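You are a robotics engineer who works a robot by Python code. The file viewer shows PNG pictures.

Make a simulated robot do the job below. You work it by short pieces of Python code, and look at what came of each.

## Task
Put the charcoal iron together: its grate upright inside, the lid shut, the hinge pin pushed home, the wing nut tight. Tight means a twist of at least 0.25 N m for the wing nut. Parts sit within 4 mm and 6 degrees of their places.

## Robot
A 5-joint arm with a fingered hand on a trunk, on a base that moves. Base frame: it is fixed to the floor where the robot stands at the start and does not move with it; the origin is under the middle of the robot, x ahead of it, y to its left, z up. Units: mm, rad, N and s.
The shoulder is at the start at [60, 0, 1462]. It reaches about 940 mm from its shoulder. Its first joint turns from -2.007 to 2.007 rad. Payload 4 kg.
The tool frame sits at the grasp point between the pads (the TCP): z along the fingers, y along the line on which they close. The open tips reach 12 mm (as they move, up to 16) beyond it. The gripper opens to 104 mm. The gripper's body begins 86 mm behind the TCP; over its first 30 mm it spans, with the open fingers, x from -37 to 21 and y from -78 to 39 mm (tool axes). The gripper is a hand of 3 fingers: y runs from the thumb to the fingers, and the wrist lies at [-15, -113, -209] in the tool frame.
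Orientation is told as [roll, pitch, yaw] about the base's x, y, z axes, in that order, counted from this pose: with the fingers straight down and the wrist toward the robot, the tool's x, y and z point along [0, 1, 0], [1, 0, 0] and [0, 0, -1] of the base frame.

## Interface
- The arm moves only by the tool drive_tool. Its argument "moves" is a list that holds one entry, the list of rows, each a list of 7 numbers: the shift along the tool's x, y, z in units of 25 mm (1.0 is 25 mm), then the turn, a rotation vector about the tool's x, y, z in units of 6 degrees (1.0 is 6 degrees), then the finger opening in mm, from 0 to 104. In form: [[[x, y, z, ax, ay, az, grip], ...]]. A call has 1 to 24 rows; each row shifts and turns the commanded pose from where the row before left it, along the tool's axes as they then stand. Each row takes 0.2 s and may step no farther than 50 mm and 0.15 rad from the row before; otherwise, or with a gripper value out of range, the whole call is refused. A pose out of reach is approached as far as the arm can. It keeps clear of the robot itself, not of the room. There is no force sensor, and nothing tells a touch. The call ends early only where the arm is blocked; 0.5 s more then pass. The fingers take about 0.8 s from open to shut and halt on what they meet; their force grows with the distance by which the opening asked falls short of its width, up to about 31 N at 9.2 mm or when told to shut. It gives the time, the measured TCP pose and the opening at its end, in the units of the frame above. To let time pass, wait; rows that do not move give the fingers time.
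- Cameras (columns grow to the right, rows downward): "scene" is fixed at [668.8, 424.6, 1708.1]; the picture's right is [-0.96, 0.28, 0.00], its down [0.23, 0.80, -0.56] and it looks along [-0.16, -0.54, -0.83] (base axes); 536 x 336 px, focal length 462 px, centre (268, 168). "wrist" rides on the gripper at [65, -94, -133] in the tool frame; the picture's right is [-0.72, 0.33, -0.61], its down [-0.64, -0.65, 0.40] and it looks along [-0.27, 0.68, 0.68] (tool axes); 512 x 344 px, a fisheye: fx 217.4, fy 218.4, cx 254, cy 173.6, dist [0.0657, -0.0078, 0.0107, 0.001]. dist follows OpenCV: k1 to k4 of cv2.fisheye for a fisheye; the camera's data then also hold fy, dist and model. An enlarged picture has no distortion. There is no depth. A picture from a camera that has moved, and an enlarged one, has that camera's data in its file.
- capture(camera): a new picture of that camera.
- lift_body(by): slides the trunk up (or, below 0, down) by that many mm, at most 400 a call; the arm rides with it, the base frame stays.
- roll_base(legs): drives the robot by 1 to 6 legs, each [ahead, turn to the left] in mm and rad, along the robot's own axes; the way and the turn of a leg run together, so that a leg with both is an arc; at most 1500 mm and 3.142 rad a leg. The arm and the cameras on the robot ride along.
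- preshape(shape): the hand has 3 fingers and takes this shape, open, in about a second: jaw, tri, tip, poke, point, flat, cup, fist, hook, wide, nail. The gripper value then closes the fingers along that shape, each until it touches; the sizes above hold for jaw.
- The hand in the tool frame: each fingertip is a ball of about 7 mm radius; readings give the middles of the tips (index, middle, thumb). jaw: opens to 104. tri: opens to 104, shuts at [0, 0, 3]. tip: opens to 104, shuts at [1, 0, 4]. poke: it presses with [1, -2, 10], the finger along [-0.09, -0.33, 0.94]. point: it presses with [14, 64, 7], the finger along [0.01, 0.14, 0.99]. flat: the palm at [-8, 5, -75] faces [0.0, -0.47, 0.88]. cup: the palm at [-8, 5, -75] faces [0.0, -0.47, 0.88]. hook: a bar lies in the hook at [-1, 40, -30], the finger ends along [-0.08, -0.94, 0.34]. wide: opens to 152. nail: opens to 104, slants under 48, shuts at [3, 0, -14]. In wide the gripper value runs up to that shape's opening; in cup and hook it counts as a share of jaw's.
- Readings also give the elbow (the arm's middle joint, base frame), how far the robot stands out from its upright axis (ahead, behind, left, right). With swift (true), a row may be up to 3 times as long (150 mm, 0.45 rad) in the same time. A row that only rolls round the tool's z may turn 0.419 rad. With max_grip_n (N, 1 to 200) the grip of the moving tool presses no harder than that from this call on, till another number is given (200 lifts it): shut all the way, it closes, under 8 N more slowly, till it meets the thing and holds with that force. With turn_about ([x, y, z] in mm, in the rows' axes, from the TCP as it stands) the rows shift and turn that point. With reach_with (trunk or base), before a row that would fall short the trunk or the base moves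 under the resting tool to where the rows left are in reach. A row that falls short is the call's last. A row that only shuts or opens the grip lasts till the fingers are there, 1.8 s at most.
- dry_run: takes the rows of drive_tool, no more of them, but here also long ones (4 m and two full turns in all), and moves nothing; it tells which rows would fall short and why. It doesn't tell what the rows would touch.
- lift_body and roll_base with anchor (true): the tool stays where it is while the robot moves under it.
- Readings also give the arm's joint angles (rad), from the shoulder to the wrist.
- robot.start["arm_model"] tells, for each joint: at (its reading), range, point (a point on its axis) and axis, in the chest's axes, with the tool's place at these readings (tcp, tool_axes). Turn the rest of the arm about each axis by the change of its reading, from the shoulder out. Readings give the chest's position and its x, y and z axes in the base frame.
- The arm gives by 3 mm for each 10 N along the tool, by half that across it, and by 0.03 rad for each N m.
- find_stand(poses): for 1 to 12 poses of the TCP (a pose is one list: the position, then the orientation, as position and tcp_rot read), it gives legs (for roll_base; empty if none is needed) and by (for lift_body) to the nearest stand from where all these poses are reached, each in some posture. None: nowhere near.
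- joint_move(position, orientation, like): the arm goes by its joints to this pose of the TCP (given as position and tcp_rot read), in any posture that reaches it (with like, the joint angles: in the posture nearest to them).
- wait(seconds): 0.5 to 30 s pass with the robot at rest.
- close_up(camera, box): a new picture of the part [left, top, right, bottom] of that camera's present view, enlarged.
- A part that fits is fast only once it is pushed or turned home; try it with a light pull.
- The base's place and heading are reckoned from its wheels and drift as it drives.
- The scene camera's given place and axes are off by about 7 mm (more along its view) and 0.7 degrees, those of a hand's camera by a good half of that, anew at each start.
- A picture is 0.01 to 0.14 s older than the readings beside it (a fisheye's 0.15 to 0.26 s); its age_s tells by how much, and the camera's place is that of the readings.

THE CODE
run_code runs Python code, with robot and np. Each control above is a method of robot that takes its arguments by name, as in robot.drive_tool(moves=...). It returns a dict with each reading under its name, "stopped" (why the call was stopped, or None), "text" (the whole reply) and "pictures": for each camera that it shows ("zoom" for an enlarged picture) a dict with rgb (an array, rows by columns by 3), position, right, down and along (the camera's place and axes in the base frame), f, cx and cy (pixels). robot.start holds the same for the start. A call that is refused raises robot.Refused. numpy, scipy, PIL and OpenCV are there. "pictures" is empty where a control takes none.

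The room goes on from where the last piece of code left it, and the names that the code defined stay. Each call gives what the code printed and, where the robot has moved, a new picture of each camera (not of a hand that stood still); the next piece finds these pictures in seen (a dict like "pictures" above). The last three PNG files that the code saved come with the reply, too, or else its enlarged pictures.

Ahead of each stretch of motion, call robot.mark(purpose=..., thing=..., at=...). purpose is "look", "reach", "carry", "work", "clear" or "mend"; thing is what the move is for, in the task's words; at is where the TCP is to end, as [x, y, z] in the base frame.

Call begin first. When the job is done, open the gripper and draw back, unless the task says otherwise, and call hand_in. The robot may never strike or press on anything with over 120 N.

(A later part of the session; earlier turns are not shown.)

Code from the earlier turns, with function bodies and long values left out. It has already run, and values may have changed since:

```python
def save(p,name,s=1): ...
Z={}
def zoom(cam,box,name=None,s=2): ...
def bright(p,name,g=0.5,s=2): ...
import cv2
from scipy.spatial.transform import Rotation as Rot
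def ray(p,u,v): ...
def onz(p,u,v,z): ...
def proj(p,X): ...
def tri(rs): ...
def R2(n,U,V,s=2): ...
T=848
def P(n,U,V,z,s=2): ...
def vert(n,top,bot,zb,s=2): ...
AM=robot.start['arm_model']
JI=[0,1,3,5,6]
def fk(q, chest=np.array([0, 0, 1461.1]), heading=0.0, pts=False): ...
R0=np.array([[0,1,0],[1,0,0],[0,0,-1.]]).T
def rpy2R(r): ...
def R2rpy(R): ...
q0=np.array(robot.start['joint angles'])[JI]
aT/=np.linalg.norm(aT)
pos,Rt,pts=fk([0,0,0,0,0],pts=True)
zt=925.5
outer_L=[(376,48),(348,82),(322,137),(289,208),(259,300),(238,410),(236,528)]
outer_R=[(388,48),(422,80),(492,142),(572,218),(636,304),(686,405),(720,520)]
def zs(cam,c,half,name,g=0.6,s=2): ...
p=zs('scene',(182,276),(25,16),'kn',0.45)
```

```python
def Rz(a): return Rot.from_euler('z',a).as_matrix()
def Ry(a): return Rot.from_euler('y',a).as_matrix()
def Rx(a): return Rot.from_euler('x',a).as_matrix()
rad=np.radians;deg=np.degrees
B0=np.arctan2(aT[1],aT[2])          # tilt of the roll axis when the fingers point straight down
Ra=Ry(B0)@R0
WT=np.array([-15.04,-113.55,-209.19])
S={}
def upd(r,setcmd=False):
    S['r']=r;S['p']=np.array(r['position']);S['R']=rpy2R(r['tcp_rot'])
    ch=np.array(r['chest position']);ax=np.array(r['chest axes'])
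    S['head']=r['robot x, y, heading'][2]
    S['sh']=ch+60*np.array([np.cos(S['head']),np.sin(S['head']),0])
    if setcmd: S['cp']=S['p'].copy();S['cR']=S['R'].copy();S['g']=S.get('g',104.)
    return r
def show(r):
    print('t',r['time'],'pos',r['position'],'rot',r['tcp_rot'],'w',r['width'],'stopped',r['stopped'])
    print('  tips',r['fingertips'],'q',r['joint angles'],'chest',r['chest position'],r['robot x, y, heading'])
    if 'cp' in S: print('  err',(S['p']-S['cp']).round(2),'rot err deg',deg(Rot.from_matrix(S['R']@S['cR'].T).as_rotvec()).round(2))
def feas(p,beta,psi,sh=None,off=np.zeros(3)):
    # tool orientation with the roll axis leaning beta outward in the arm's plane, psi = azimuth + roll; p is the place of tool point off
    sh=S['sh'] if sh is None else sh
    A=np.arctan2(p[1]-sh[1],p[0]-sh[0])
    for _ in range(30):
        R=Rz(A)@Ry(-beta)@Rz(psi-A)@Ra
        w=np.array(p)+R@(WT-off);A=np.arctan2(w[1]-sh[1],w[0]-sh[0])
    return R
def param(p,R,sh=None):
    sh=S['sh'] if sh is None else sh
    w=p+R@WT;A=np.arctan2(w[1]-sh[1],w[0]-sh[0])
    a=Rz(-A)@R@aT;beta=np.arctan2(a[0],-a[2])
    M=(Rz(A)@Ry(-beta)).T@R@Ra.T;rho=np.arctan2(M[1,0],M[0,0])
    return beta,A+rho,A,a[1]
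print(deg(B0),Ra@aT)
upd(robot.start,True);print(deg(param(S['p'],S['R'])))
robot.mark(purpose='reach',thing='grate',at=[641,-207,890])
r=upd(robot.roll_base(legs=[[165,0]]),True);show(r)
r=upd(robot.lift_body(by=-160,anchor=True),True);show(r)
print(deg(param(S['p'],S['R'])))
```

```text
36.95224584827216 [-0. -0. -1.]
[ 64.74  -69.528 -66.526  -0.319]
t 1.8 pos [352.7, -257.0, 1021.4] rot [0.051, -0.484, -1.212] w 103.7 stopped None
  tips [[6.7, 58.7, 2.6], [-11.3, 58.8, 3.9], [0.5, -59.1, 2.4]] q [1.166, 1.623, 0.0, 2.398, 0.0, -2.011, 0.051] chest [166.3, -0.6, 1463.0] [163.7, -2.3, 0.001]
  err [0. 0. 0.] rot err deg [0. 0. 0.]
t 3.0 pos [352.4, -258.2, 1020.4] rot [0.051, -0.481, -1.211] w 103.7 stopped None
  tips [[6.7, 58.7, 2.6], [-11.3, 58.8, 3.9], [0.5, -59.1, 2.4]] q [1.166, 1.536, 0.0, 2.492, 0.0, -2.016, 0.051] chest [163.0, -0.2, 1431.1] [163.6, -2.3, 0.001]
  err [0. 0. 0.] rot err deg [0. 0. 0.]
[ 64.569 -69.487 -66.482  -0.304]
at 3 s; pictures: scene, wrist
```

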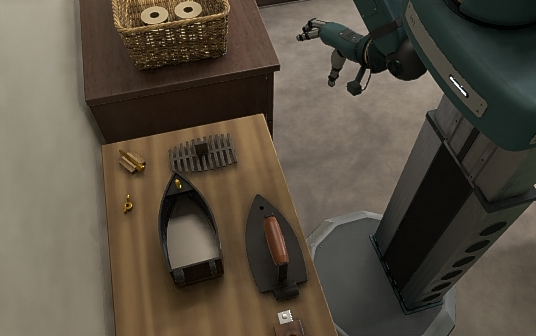

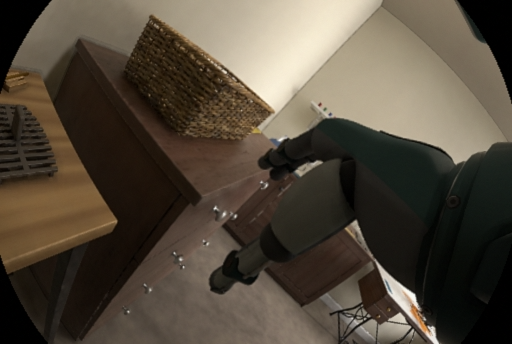

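```python
SH=np.array([224.5,-1.0,0.])
_upd=upd
def upd(r,setcmd=False):
    _upd(r,setcmd);S['sh']=SH.copy();S['sh'][2]=r['chest position'][2];return r
upd(r)
def rows_from(poses,cp=None,cR=None):
    cp=S['cp'].copy() if cp is None else cp;cR=S['cR'].copy() if cR is None else cR;rows=[]
    for p,R,g in poses:
        d=cR.T@(p-cp)/25;w=deg(Rot.from_matrix(cR.T@R).as_rotvec())/6
        rows.append([float(x) for x in(*d,*w,g)]);cp,cR=np.array(p,float),R
    return rows
def plan(wps,step=35,astep=0.13,off=np.zeros(3),start=None):
    # waypoints (point, beta, psi, grip); point is the place of tool point off
    if start is None:
        b,ps,_,_=param(S['cp'],S['cR']);cur=(S['cp']+S['cR']@off,b,ps,S['g'])
    else: cur=start
    poses=[]
    for wp in wps:
        p,b,ps,g=wp[:4];p=np.array(p,float);st=wp[4] if len(wp)>4 else step
        n=1
        while True:
            seg=[];ok=True;lR=feas(cur[0],cur[1],cur[2],off=off);lp=cur[0]-lR@off
            for i in range(1,n+1):
                t=i/n;pp=cur[0]+(p-cur[0])*t;R=feas(pp,cur[1]+(b-cur[1])*t,cur[2]+(ps-cur[2])*t,off=off);pp=pp-R@off
                if np.linalg.norm(pp-lp)>st+1e-6 or Rot.from_matrix(lR.T@R).magnitude()>astep: ok=False;break
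                seg.append((pp,R,cur[3]+(g-cur[3])*t));lp,lR=pp,R
            if ok:break
            n+=1
        poses+=seg;cur=(p,b,ps,g)
    return poses
def run(poses,**kw):
    r=None
    nch=int(np.ceil(len(poses)/24));sz=int(np.ceil(len(poses)/nch))
    for i in range(0,len(poses),sz):
        ch=poses[i:i+sz]
        r=robot.drive_tool(moves=[rows_from(ch)],**kw);upd(r)
        S['cp'],S['cR'],S['g']=np.array(ch[-1][0],float),ch[-1][1],ch[-1][2]
        if r['stopped']:
            print('STOPPED',r['text']);break
    show(r);return r
def dry(poses):
    idx=np.unique(np.linspace(0,len(poses)-1,min(24,len(poses))).round().astype(int))
    r=robot.dry_run(moves=[rows_from([poses[i] for i in idx])]);print(r['text']);return r
V={}
def snap(name):
    V[name]=dict(p=S['p'].copy(),R=S['R'].copy(),cp=S['cp'].copy(),cR=S['cR'].copy(),r={k:v for k,v in S['r'].items() if k!='pictures'})
    for c in('scene','wrist'): V[name][c]=robot.capture(camera=c)['pictures'][c]
def zat(cam,X,half,name,g=0.7,s=2,view=None):
    p=V[view or list(V)[-1]][cam];c=proj(p,X)[0]
    if np.isscalar(half): half=(half,half*0.627) if cam=='scene' else (half,half)
    H,W=p['rgb'].shape[:2]
    box=[max(0,c[0]-half[0]),max(0,c[1]-half[1]),min(W,c[0]+half[0]),min(H,c[1]+half[1])]
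    z=robot.close_up(camera=cam,box=[float(b) for b in box])['pictures']['zoom'];z['view']=view or list(V)[-1];z['cam']=cam
    Z[name]=z;bright(z,name,g,s);print(name,'f',z['f'],'c',c.round(1));return z
snap('v0');zat('scene',S['p']+S['R']@np.array([0,0,-30.]),45,'v0_hand')
ps=plan([([540,-222,1000],rad(15),rad(25),70)]);print(len(ps));dry(ps)
```

```text
v0_hand f 2748.9 c [327.9  54.5]
53
would fall short: row 1, 2, 3, 4, 5, 6, 7, 8, 9, 10, 11, 12, 13, 14, 15, 16, 17, 18, 19, 20, 21, 22, 23, 24 (row 1: joint 4 at its end (1 is at the shoulder); short by 5.0 mm and 0.768 rad; another posture of the arm reaches the last pose; with reach_with the robot looks for a place from which the rows are in reach)
fingertips at the last pose, as now bent (base frame): [[586.0, -202.0, 969.0], [593.0, -218.0, 972.0], [490.0, -238.0, 1026.0]]
at 3 s; pictures: scene, wrist, v0_hand.png
```

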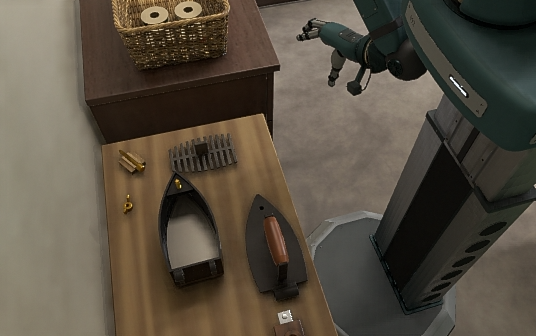

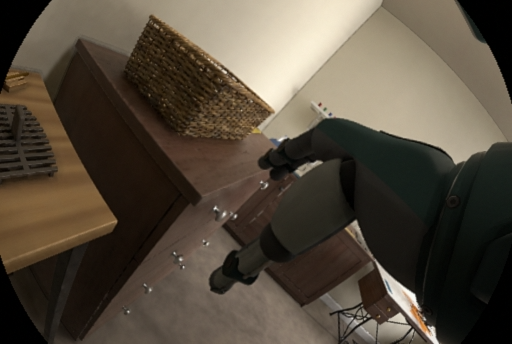

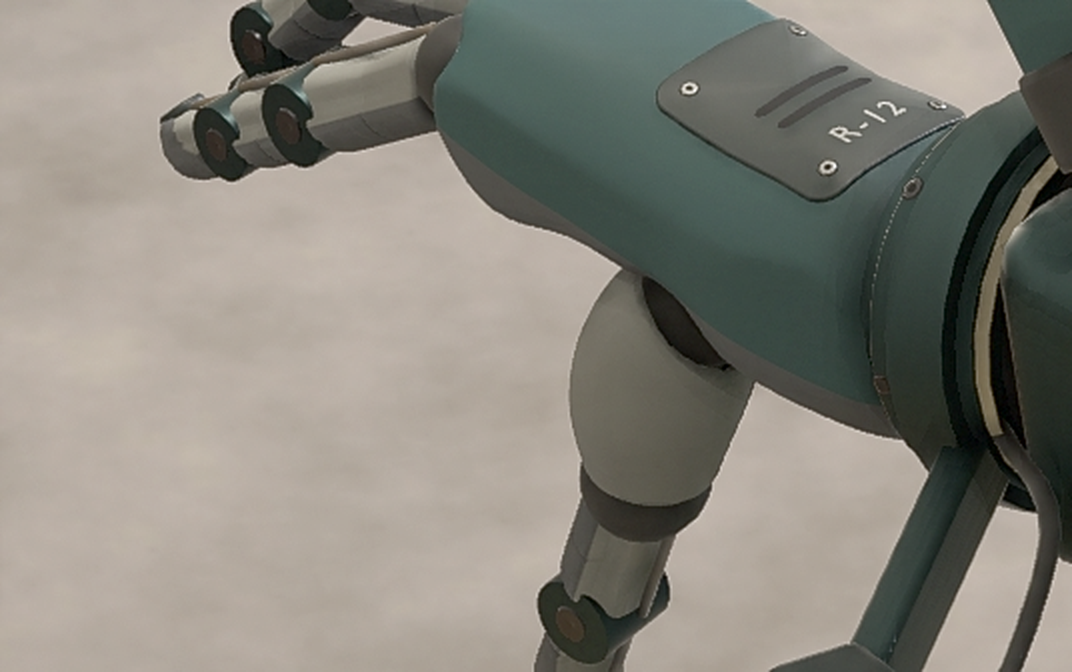

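```python
from scipy.optimize import brentq, least_squares
def feas(p,beta,psi,sh=None,off=np.zeros(3)):
    sh=S['sh'] if sh is None else sh
    A0=np.arctan2(p[1]-sh[1],p[0]-sh[0])
    def RR(A): return Rz(A)@Ry(-beta)@Rz(psi-A)@Ra
    def f(A):
        w=np.array(p)+RR(A)@(WT-off)-sh;return -np.sin(A)*w[0]+np.cos(A)*w[1]
    return RR(brentq(f,A0-0.7,A0+0.7))
L1,L2=341.32,356.62
def ikq(p,R,shz=None):
    b,ps,A,_=param(p,R);w=p+R@WT-S['sh']
    if shz is not None: w[2]=(p+R@WT)[2]-shz
    r=np.hypot(w[0],w[1]);D=np.hypot(r,w[2])
    c=(D*D-L1*L1-L2*L2)/(2*L1*L2)
    if abs(c)>1: return None,D
    e=np.arccos(c);th=np.arctan2(r,w[2])-np.arctan2(L2*np.sin(e),L1+L2*np.cos(e))
    o1=np.arctan2(37.39,339.27);o2=np.arctan2(-37.44,354.65)
    q2=th-o1;q4=e+o1-o2;q6=(np.pi-b)-q2-q4
    return np.array([-A+S['head'],q2,q4,q6,-(ps-A)]),D
print(ikq(S['p'],S['R']),S['r']['joint angles'])
ps=plan([([540,-222,1000],rad(15),rad(25),70)],astep=0.14);print(len(ps));dry(ps)
for q in ps[::2]: print(q[0],ikq(q[0],q[1]))
```

```text
(array([ 1.173,  1.537,  2.493, -2.015,  0.047]), np.float64(292.5258191114069)) [1.166, 1.536, 0.0, 2.492, 0.0, -2.016, 0.051]
14
would fall short: row 3, 4, 5, 6, 7, 8, 9, 10, 11, 12, 13, 14 (row 3: the arm would meet the robot's body; short by 8.0 mm and 0.07 rad; another posture of the arm reaches the last pose; with reach_with the robot looks for a place from which the rows are in reach)
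fingertips at the last pose, as now bent (base frame): [[586.0, -202.0, 969.0], [593.0, -218.0, 972.0], [490.0, -238.0, 1026.0]]
[ 365.8   -255.614 1018.943] (array([ 1.115,  1.47 ,  2.513, -1.906, -0.013]), np.float64(286.08587821436606))
[ 392.6   -250.443 1016.029] (array([ 1.011,  1.332,  2.533, -1.664, -0.146]), np.float64(279.81530511887695))
[ 419.4   -245.271 1013.114] (array([ 0.913,  1.202,  2.521, -1.399, -0.284]), np.float64(283.47751550758363))
[ 446.2 -240.1 1010.2] (array([ 0.821,  1.095,  2.478, -1.125, -0.429]), np.float64(297.29070029671203))
[ 473.    -234.929 1007.286] (array([ 0.737,  1.02 ,  2.404, -0.854, -0.581]), np.float64(320.18398881771566))
[ 499.8   -229.757 1004.371] (array([ 0.659,  0.982,  2.306, -0.593, -0.74 ]), np.float64(350.3012485035364))
[ 526.6   -224.586 1001.457] (array([ 0.589,  0.975,  2.186, -0.343, -0.907]), np.float64(385.63018347122556))
at 3 s; pictures: scene, wrist
```

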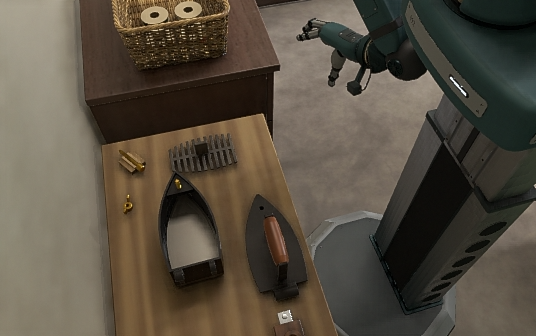

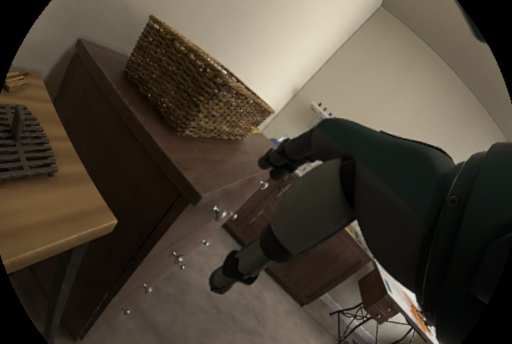

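```python
ps=plan([([440,-262,1005],rad(40),rad(-42),90),([560,-222,1000],rad(12),rad(25),70)],astep=0.14);print(len(ps));d=dry(ps)
if 'would fall short' not in d['text']:
    r=run(ps)
    snap('v1')
```

```text
15
every row is in reach
fingertips at the last pose, as now bent (base frame): [[604.0, -201.0, 968.0], [612.0, -217.0, 970.0], [511.0, -239.0, 1028.0]]
t 6.5 pos [560.4, -222.5, 1000.6] rot [-0.196, 0.519, 0.331] w 70.1 stopped None
  tips [[5.6, 42.0, 4.1], [-10.4, 42.0, 3.6], [0.2, -43.3, 2.7]] q [0.531, 0.997, 0.0, 2.021, 0.0, -0.082, -0.969] chest [163.3, 0.4, 1431.5] [163.6, -2.3, 0.001]
  err [ 0.4 -0.5  0.6] rot err deg [0.06 0.17 0.16]
at 6 s; pictures: scene, wrist
```

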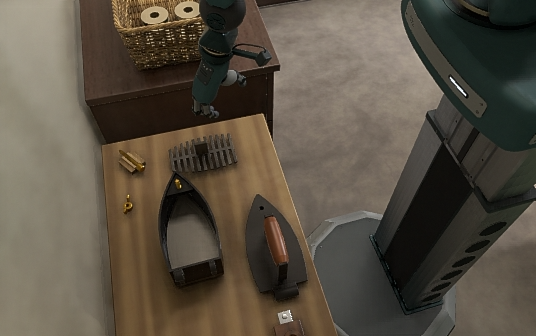

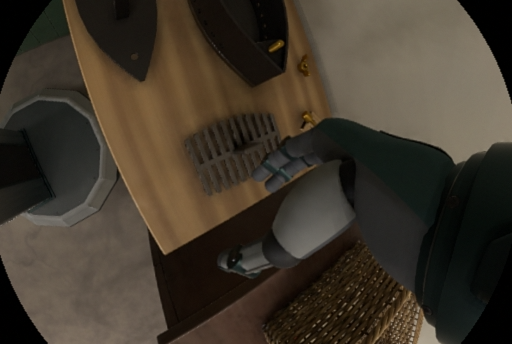

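```python
zat('wrist',[641,-207,865],55,'v1_grate',0.6)
zat('wrist',[740,-110,900],45,'v1_nose',0.5)
zat('wrist',[555,-20,860],50,'v1_lid',0.5)
```

```text
v1_grate f 961.9 c [247.3 154.6]
v1_nose f 939.5 c [290.4  68.4]
v1_lid f 621.7 c [140.5  49.6]
at 6 s; pictures: v1_grate.png, v1_nose.png, v1_lid.png
```

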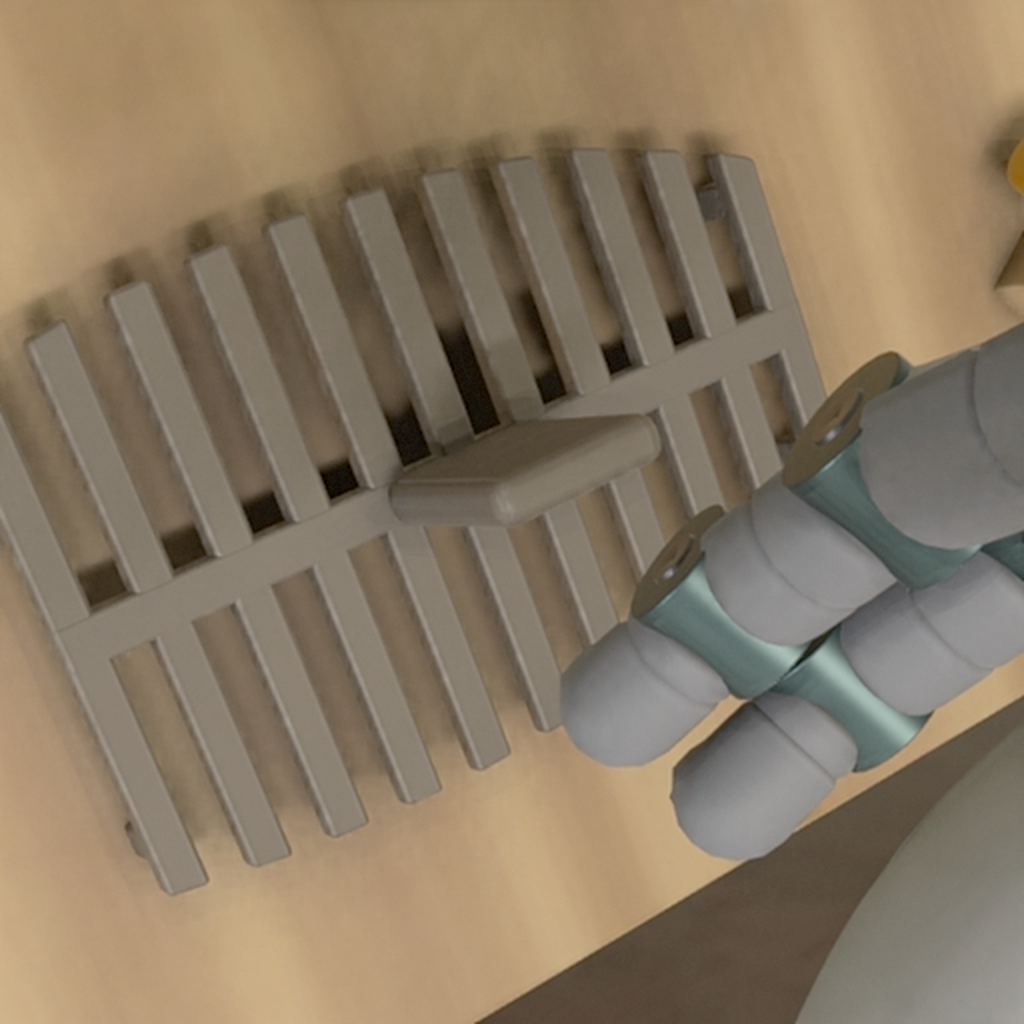

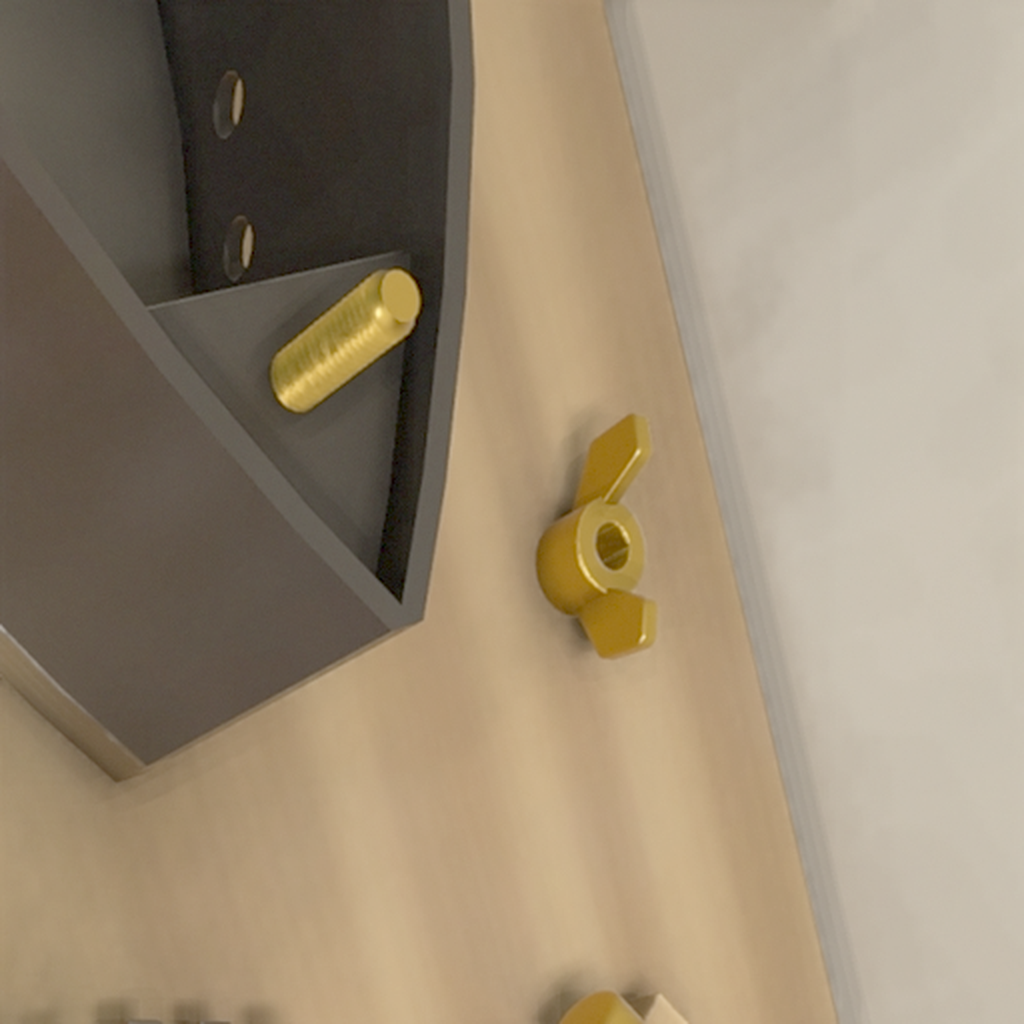

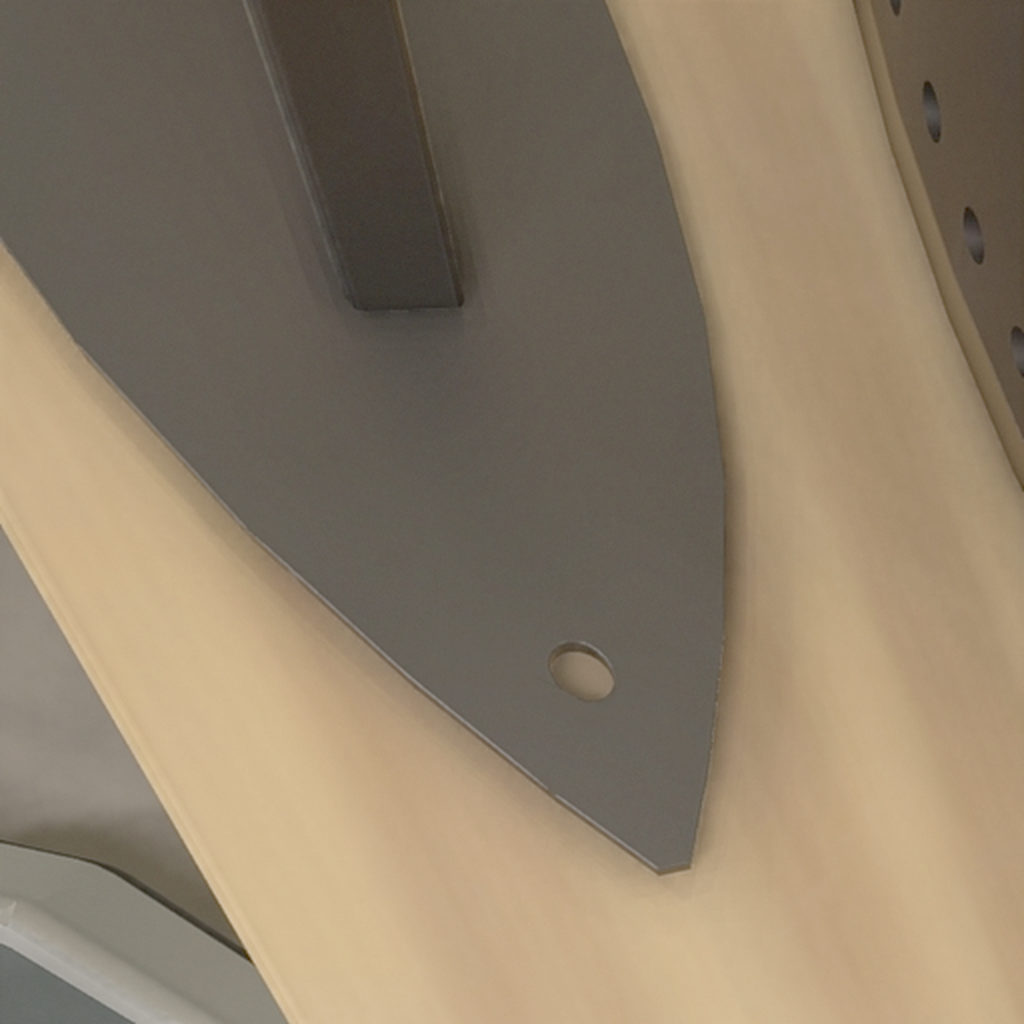

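```python
zat('scene',S['p']+S['R']@np.array([0,0,-20.]),45,'v1_hand',0.6)
zat('wrist',[476,-292,848],30,'v1_corner',0.7)
zat('wrist',[810,-170,860],40,'v1_pin',0.7)
```

```text
v1_hand f 2744.9 c [228.   96.5]
v1_corner f 1425.2 c [169.4 256.2]
v1_pin f 1152.2 c [314.9  99.9]
at 6 s; pictures: v1_hand.png, v1_corner.png, v1_pin.png
```

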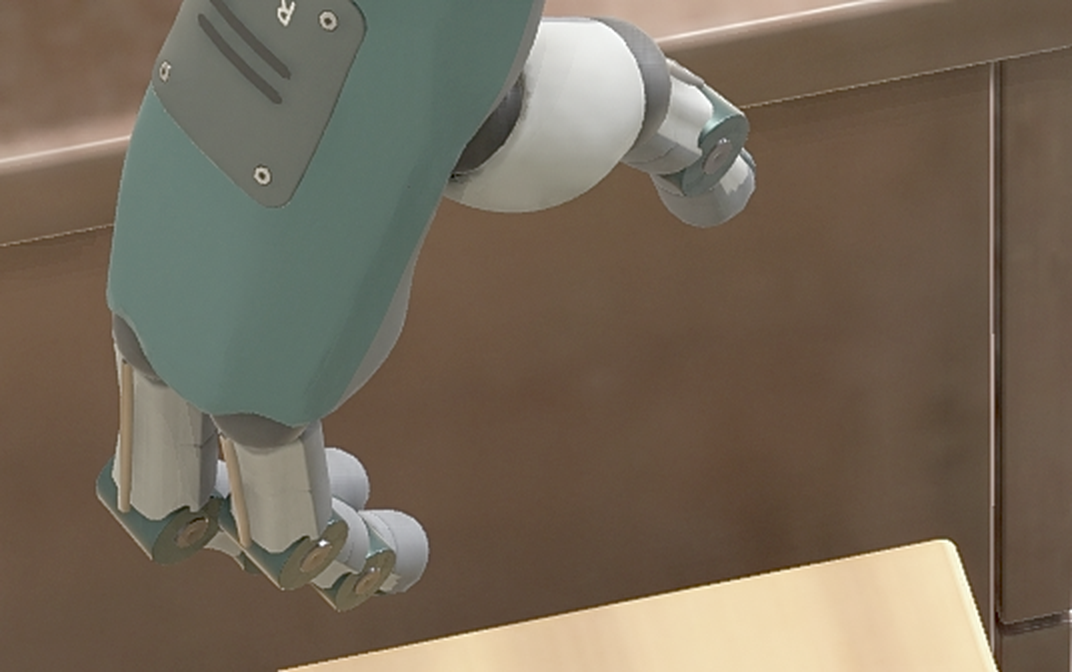

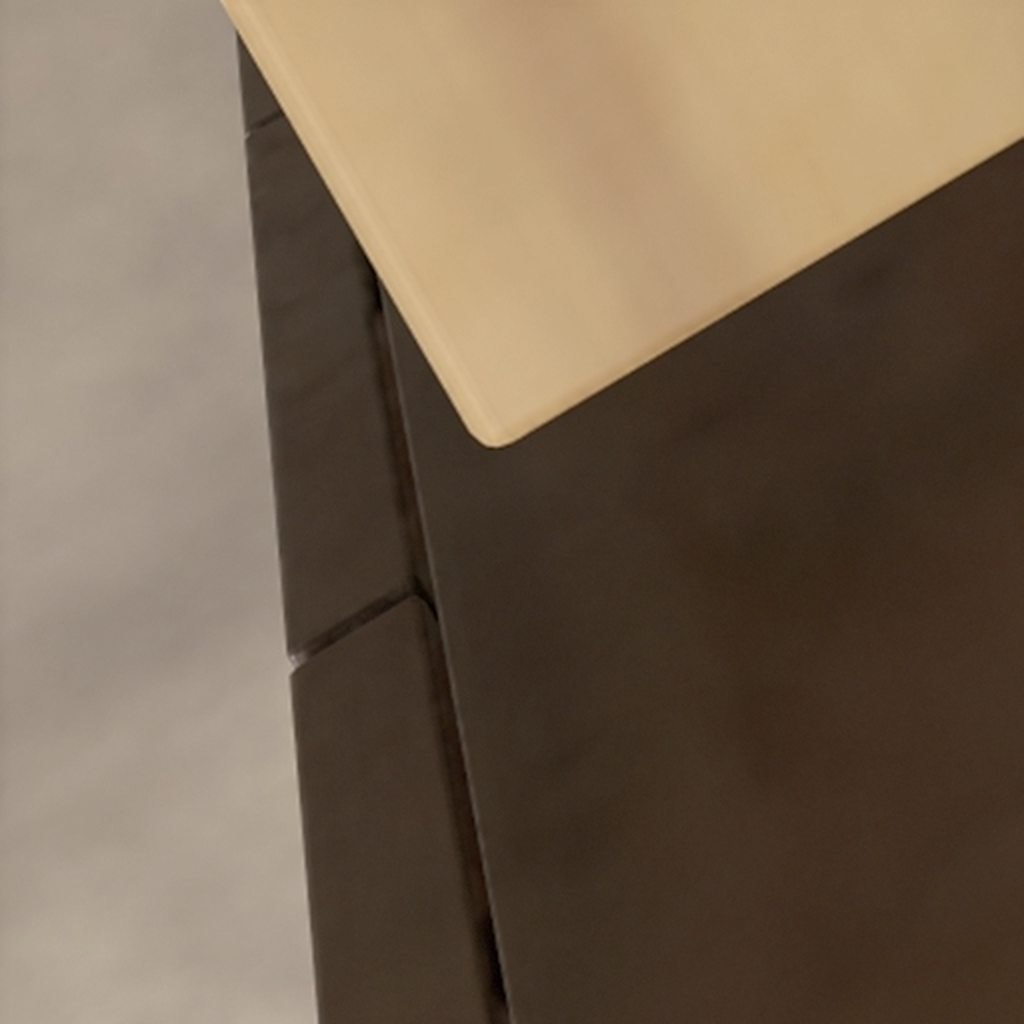

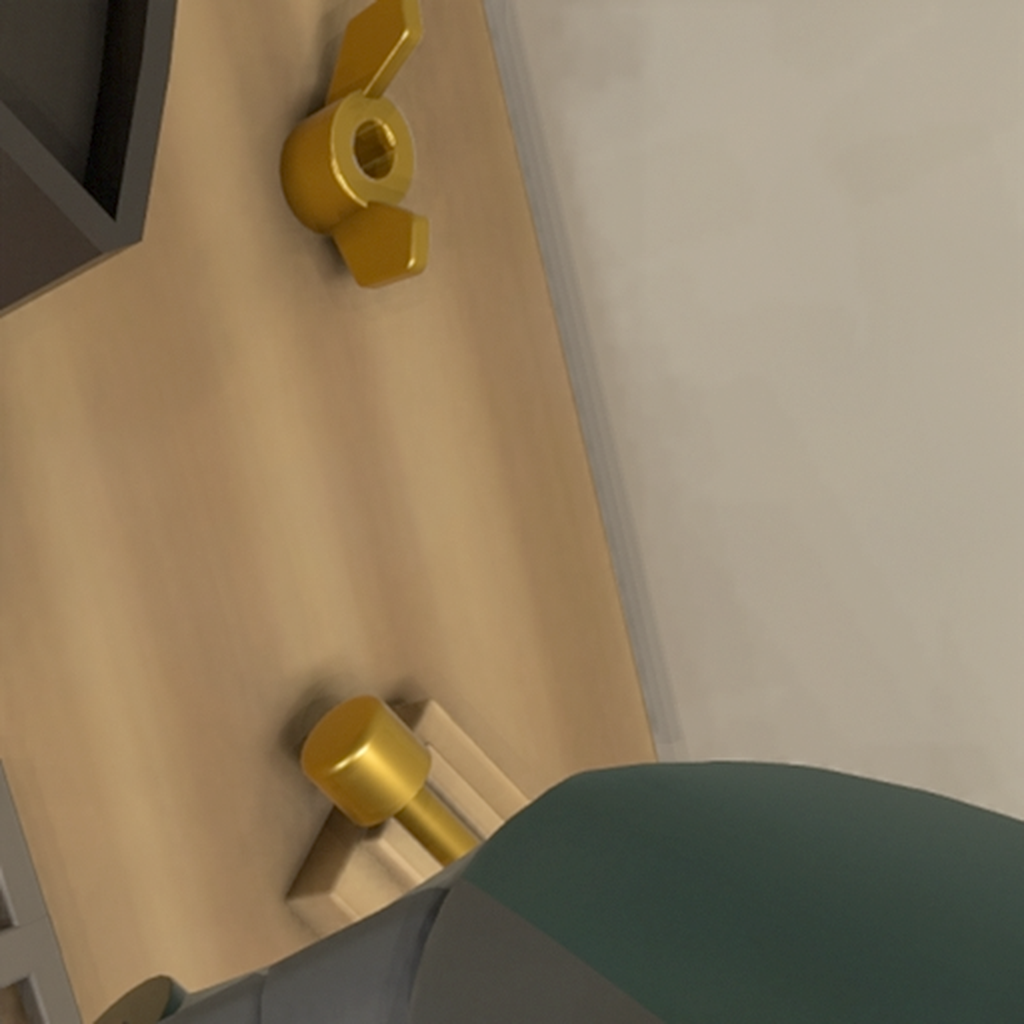

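```python
def camM(p): 
    M=np.array([p['right'],p['down'],p['along']],float).T;u,_,vt=np.linalg.svd(M);return u@vt
SC=dict(pos=np.array(robot.start['pictures']['scene']['position'],float),M=camM(robot.start['pictures']['scene']))
w=V['v1']['wrist'];WC=dict(pos=V['v1']['R'].T@(w['position']-V['v1']['p']),M=V['v1']['R'].T@camM(w))
print(WC)
for n in Z:
    if 'cam' not in Z[n]: Z[n]['cam']='wrist' if n in('w0','w1','h2') else 'scene';Z[n]['view']=None
OBS=[]   # (image, point name, U, V, sigma px in the saved picture)
FIX={}   # hand points with known tool coordinates
def ob(img,sig=2.0,**k):
    for n,(U,Vv) in k.items():
        for o in [o for o in OBS if o[0]==img and o[1]==n]: OBS.remove(o)
        OBS.append((img,n,U,Vv,sig))
CAL=dict(s=np.zeros(6),w=np.zeros(6),v={});PT={}
def tool_of(view,C=None):
    C=C or CAL;v=V[view];d=C['v'].get(view,np.zeros(6))
    return v['p']+d[:3],Rot.from_rotvec(d[3:]*1e-3).as_matrix()@v['R']
def cam_of(z,C=None):
    C=C or CAL
    if z['cam']=='scene': return SC['pos']+C['s'][:3],Rot.from_rotvec(C['s'][3:]*1e-3).as_matrix()@SC['M']
    p,R=tool_of(z['view'],C)
    return p+R@(WC['pos']+C['w'][:3]),R@Rot.from_rotvec(C['w'][3:]*1e-3).as_matrix()@WC['M']
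def cal(n):
    z=Z[n] if isinstance(n,str) else n;o,M=cam_of(z);q=dict(z);q.update(position=o,right=M[:,0],down=M[:,1],along=M[:,2]);return q
def R2(n,U,Vv,s=2): return ray(cal(n),U/s,Vv/s)
def P(n,U,Vv,z,s=2): return onz(cal(n),U/s,Vv/s,z)
def PR(n,X,s=2): return proj(cal(n),X)*s
def solve(verbose=True,thr=2.0):
    names=sorted({o[1] for o in OBS if o[1] not in FIX and sum(1 for q in OBS if q[1]==o[1])>1})
    obs=[o for o in OBS if o[1] in names or o[1] in FIX]
    views=sorted({Z[o[0]]['view'] for o in obs if Z[o[0]]['view'] and(Z[o[0]]['cam']=='wrist' or o[1][0]=='H')})
    x0=[CAL['s'],CAL['w']]+[CAL['v'].get(v,np.zeros(6)) for v in views]
    for n in names:
        if n not in PT:
            rs=[]
            for o in obs:
                if o[1]==n:
                    a,d=R2(o[0],o[2],o[3])
                    if n[0]=='H':
                        p,R=tool_of(Z[o[0]]['view']);a,d=R.T@(a-p),R.T@d
                    rs.append((a,d))
            PT[n]=tri(rs)[0]
        x0.append(PT[n])
    x0=np.concatenate(x0);nv=len(views);imgs=sorted({o[0] for o in obs})
    def unpack(x):
        C=dict(s=x[:6],w=x[6:12],v={v:x[12+6*i:18+6*i] for i,v in enumerate(views)})
        return C,{n:x[12+6*nv+3*i:15+6*nv+3*i] for i,n in enumerate(names)}
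    def res(x):
        C,Q=unpack(x);out=[];cams={i:cam_of(Z[i],C) for i in imgs};tools={v:tool_of(v,C) for v in views}
        for img,n,U,Vv,sg in obs:
            X=np.array(FIX[n]) if n in FIX else Q[n];z=Z[img]
            if n[0]=='H': p,R=tools[z['view']];X=p+R@X
            o,M=cams[img];c=M.T@(X-o)
            out+=[(2*(z['cx']+z['f']*c[0]/c[2])-U)/sg,(2*(z['cy']+z['f']*c[1]/c[2])-Vv)/sg]
        out=np.array(out)
        return np.concatenate([out,x[:3]/7,x[3:6]/10,x[6:9]/3.5,x[9:12]/6]+[C['v'][v]/np.array([.45,.45,.45,1.5,1.5,1.5]) for v in views])
    s=least_squares(res,x0,loss='soft_l1',f_scale=2.0);C,Q=unpack(s.x);CAL['s']=C['s'];CAL['w']=C['w'];CAL['v'].update(C['v']);PT.update(Q)
    cov=np.linalg.inv(s.jac.T@s.jac);sd=np.sqrt(np.diag(cov));e=s.fun[:2*len(obs)].reshape(-1,2)
    print('rms',np.sqrt((e**2).mean()).round(2),'scene',C['s'].round(1),sd[:6].round(1),'wrist',C['w'].round(1),sd[6:12].round(1))
    for v in views: print(' ',v,C['v'][v].round(1))
    for o,q in zip(obs,e):
        if np.hypot(*q)>thr: print('  big',o[0],o[1],(q*o[4]).round(1))
    if verbose:
        for i,n in enumerate(names):
            if verbose is True or n in verbose or any(n.startswith(a) for a in verbose): print(n,Q[n].round(1),sd[12+6*nv+3*i:15+6*nv+3*i].round(1))
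ob('z_grate',gf0=(825,127),gf1=(759,132),gf2=(691,140),gf3=(624,150),gf4=(559,160),gf6=(427,193),gf8=(298,237),gf10=(170,304),
   gn0=(911,443),gn1=(847,467),gn3=(712,508),gn5=(575,537),gn7=(433,553),gn9=(288,553))
ob('v1_grate',gn1=(47,333),gn3=(208,254),gn5=(366,195),gn7=(517,160),gn9=(663,152),gn10=(736,157),gf0=(189,887),gf1=(272,859),gf2=(349,831),gf3=(423,796),gf4=(493,762))
ob('stud',3,stud=(512,261),nosein=(479,55),shelfL=(262,620),shelfR=(903,470));ob('v1_nose',stud=(400,295),nosein=(402,601),shelfL=(410,254),nut=(612,546))
ob('nut',3,nut=(520,372));ob('z_lidtip',hole=(316,276),lidtip=(267,113));ob('v1_lid',hole=(581,671),lidtip=(675,868))
ob('s_corner',4,tc=(508,286));ob('v1_corner',4,tc=(495,443))
ob('v0_hand',1.5,HA=(689,89),HB=(827,167),HC=(798,30));ob('v1_hand',1.5,HA=(263,175),HB=(328,20),HC=(164,71))
FIX['Hi70']=[5.6,42.0,4.1];FIX['Hm70']=[-10.4,42.0,3.6];FIX['Ht70']=[0.2,-43.3,2.7]
ob('v1_hand',6,Hi70=(397,547),Hm70=(338,478),Ht70=(712,185));ob('v1_grate',8,Hi70=(622,705),Hm70=(735,795))
solve()
```

```text
{'pos': array([  63.473,  -92.699, -131.684]), 'M': array([[-0.719, -0.641, -0.267],
       [ 0.328, -0.653,  0.682],
       [-0.612,  0.403,  0.68 ]])}
rms 0.3 scene [-1.8  7.7  2.2  1.8  7.8  1.5] [4.7 4.9 5.6 4.1 5.  4.4] wrist [ 1.7 -3.8  0.4  0.8 -0.3  9.3] [1.1 1.4 1.4 5.1 4.3 5.1]
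  v0 [ 0.1 -0.1  0.   0.2  0.1 -0.1]
  v1 [-0.1  0.1 -0.1 -0.1 -0.4 -0.4]
HA [   1.8    2.8 -112.5] [4.9 1.5 8.9]
HB [   1.1  -22.2 -130.1] [4.9 1.4 8.9]
HC [ -23.2    3.4 -112.4] [5.  1.5 8.9]
gf0 [ 564.3 -237.9  863.3] [1.  1.5 2.4]
gf1 [ 577.9 -240.3  863.4] [1.  1.5 2.4]
gf2 [ 591.8 -243.   862.1] [1.  1.5 2.4]
gf3 [ 605.7 -243.9  862.3] [1.  1.5 2.4]
gf4 [ 619.3 -244.4  862.9] [1.1 1.5 2.3]
gn1 [ 579.9 -153.1  862.8] [1.  1.1 2. ]
gn3 [ 607.8 -151.2  862. ] [1.  1.2 2. ]
gn5 [ 635.5 -151.6  862.4] [1.1 1.2 2. ]
gn7 [ 663.1 -155.4  862.4] [1.1 1.2 2.1]
gn9 [ 690.5 -163.2  862.1] [1.2 1.3 2.1]
hole [542.4 -26.9 860. ] [1.4 1.4 1.9]
lidtip [541.8 -62.1 859.1] [1.3 1.3 1.9]
nosein [ 698.2 -116.3  929.4] [1.2 1.3 1.7]
nut [ 812.6 -109.1  860. ] [1.9 1.8 2.5]
shelfL [725.3 -72.1 920.1] [1.3 1.5 1.8]
stud [698.3 -84.5 945. ] [1.2 1.4 1.6]
tc [ 467.4 -288.3  846.4] [1.5 2.9 4.7]
at 6 s; pictures: none, as the robot has not moved
```

```python
ps=plan([([636,-196,950],0,rad(88),36)],astep=0.14);print(len(ps));d=dry(ps)
if 'would fall short' not in d['text']:
    r=run(ps)
    snap('v2')
    zat('wrist',[636,-198,865],75,'v2_grate',0.6)
    zat('wrist',[700,-90,920],55,'v2_nose',0.5)
    zat('scene',S['p']+S['R']@np.array([0,0,-20.]),48,'v2_hand',0.6)
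```

```text
8
every row is in reach
fingertips at the last pose, as now bent (base frame): [[631.0, -164.0, 922.0], [648.0, -165.0, 922.0], [635.0, -232.0, 974.0]]
t 8.6 pos [636.8, -196.0, 950.1] rot [0.008, 0.645, 1.539] w 33.1 stopped None
  tips [[5.8, 24.1, 4.4], [-10.8, 24.4, 4.5], [-0.7, -22.7, 3.2]] q [0.36, 1.203, 0.0, 1.672, 0.0, 0.271, -1.895] chest [163.2, 0.5, 1431.5] [163.6, -2.3, 0.001]
  err [0.8 0.  0.1] rot err deg [ 0.01  0.37 -0.1 ]
v2_grate f 667.9 c [228.2 196.9]
v2_nose f 830.8 c [341.9 160.1]
v2_hand f 2577.1 c [200.6 131.7]
at 9 s; pictures: scene, wrist, v2_grate.png, v2_nose.png, v2_hand.png
```

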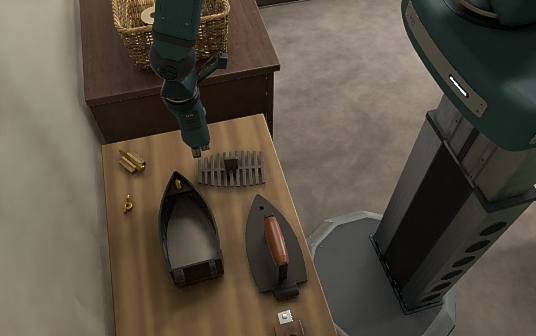

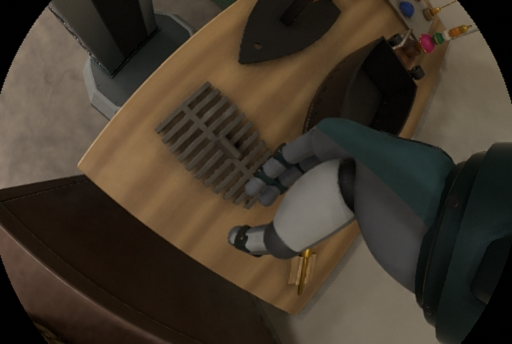

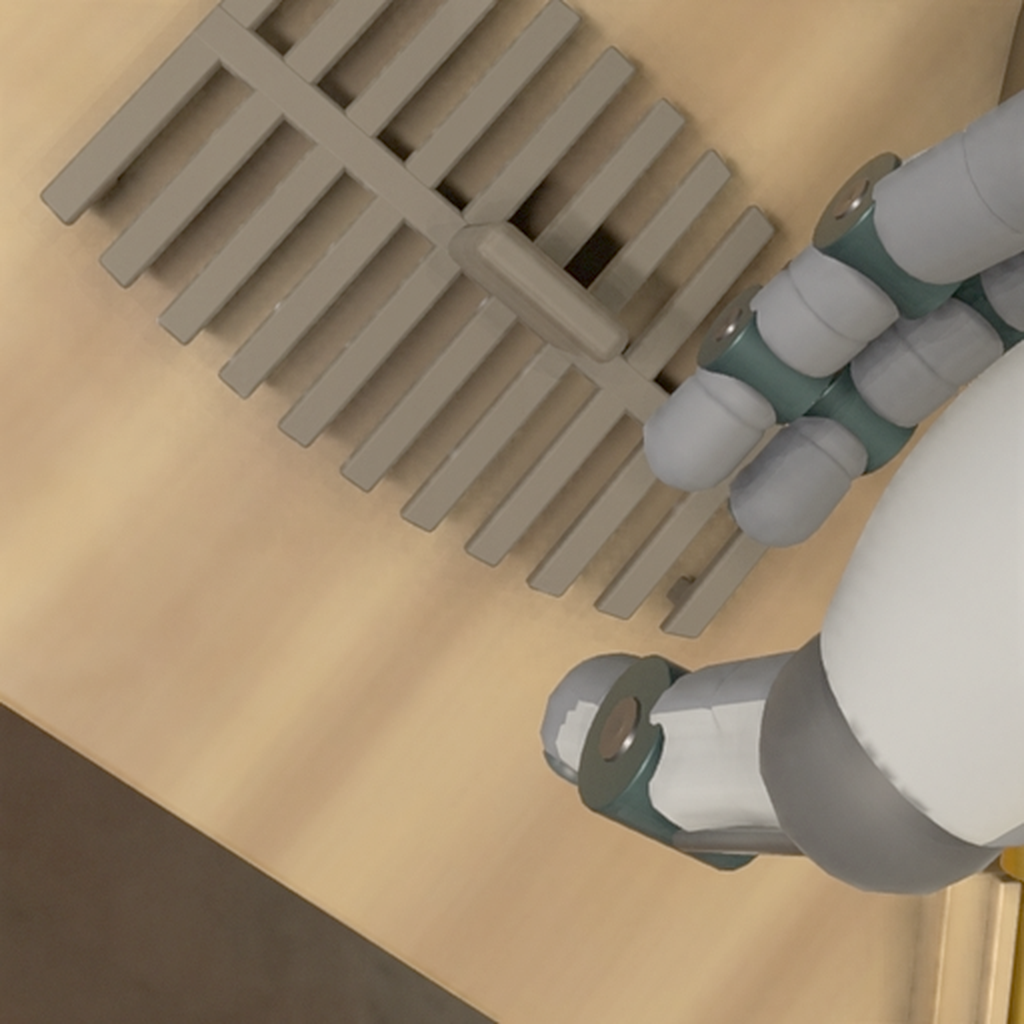

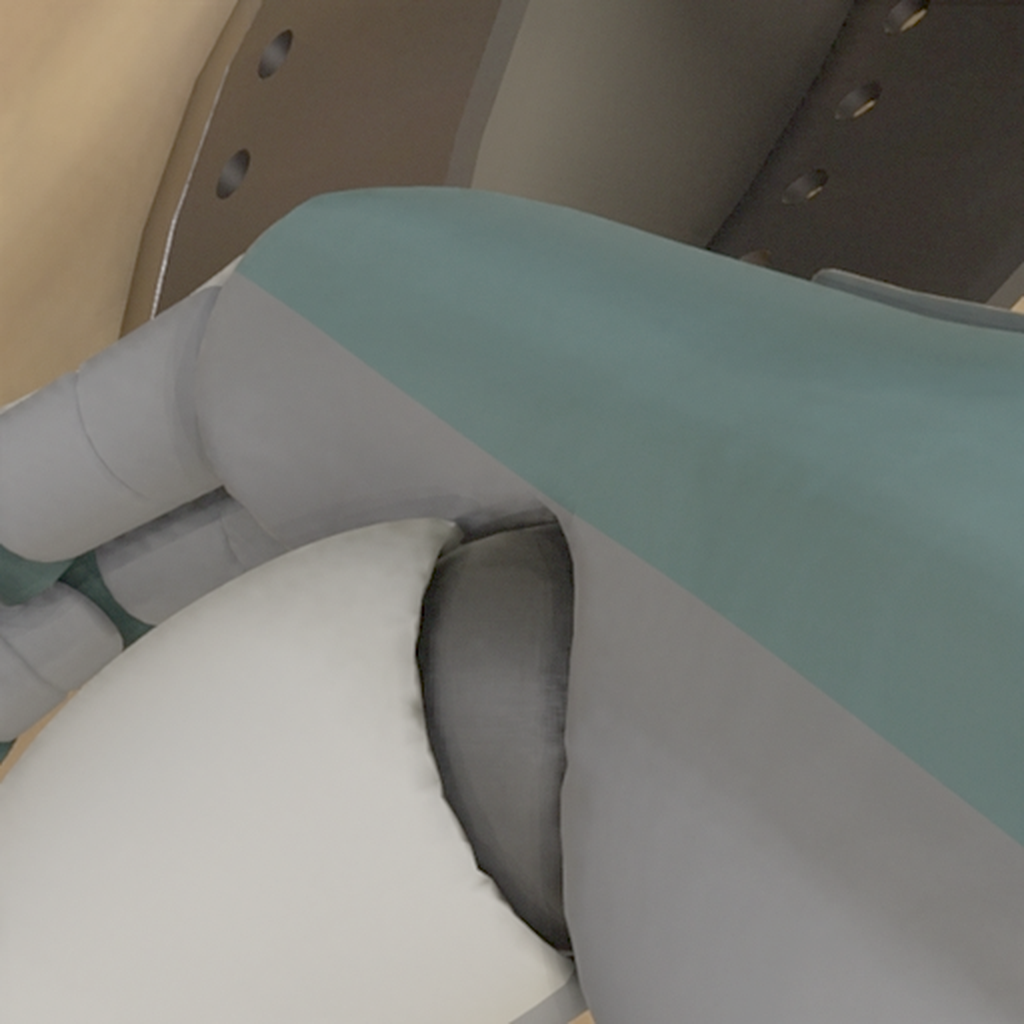

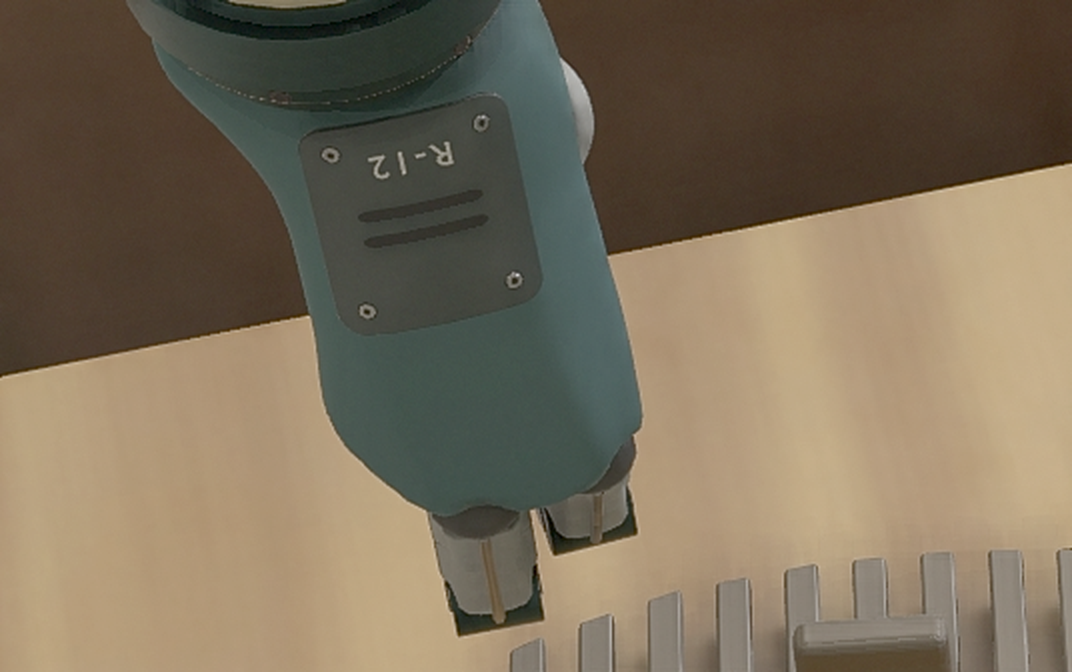

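```python
zat('scene',[578,-172,865],45,'v2s_grate',0.7)
zat('wrist',[545,-10,865],50,'v2_lid',0.5)
zat('wrist',[700,70,920],40,'v2_rear',0.4)
a=V['v1']['scene']['rgb'].astype(float);b=V['v2']['scene']['rgb'].astype(float)
for nm,(x0,y0,x1,y1) in dict(body=(155,195,228,292),lid=(243,192,310,302),pin=(115,145,148,176),nut=(120,192,138,216)).items():
    print(nm,cv2.phaseCorrelate(a[y0:y1,x0:x1].mean(2),b[y0:y1,x0:x1].mean(2)))
```

```text
v2s_grate f 2748.9 c [233.2 158.2]
v2_lid f 889.0 c [265.7  37.5]
v2_rear f 750.7 c [392.8  72.5]
body ((0.45399403064660504, -0.02025593824309624), 0.866232321373293)
lid ((-0.017386170751017005, -0.025957457386880378), 0.9928173683911136)
pin ((-0.010841267144886757, -0.014025986898648313), 0.9967922347272086)
nut ((0.03818148524343101, 0.008205709567853603), 0.9975970162925372)
at 9 s; pictures: v2s_grate.png, v2_lid.png, v2_rear.png
```

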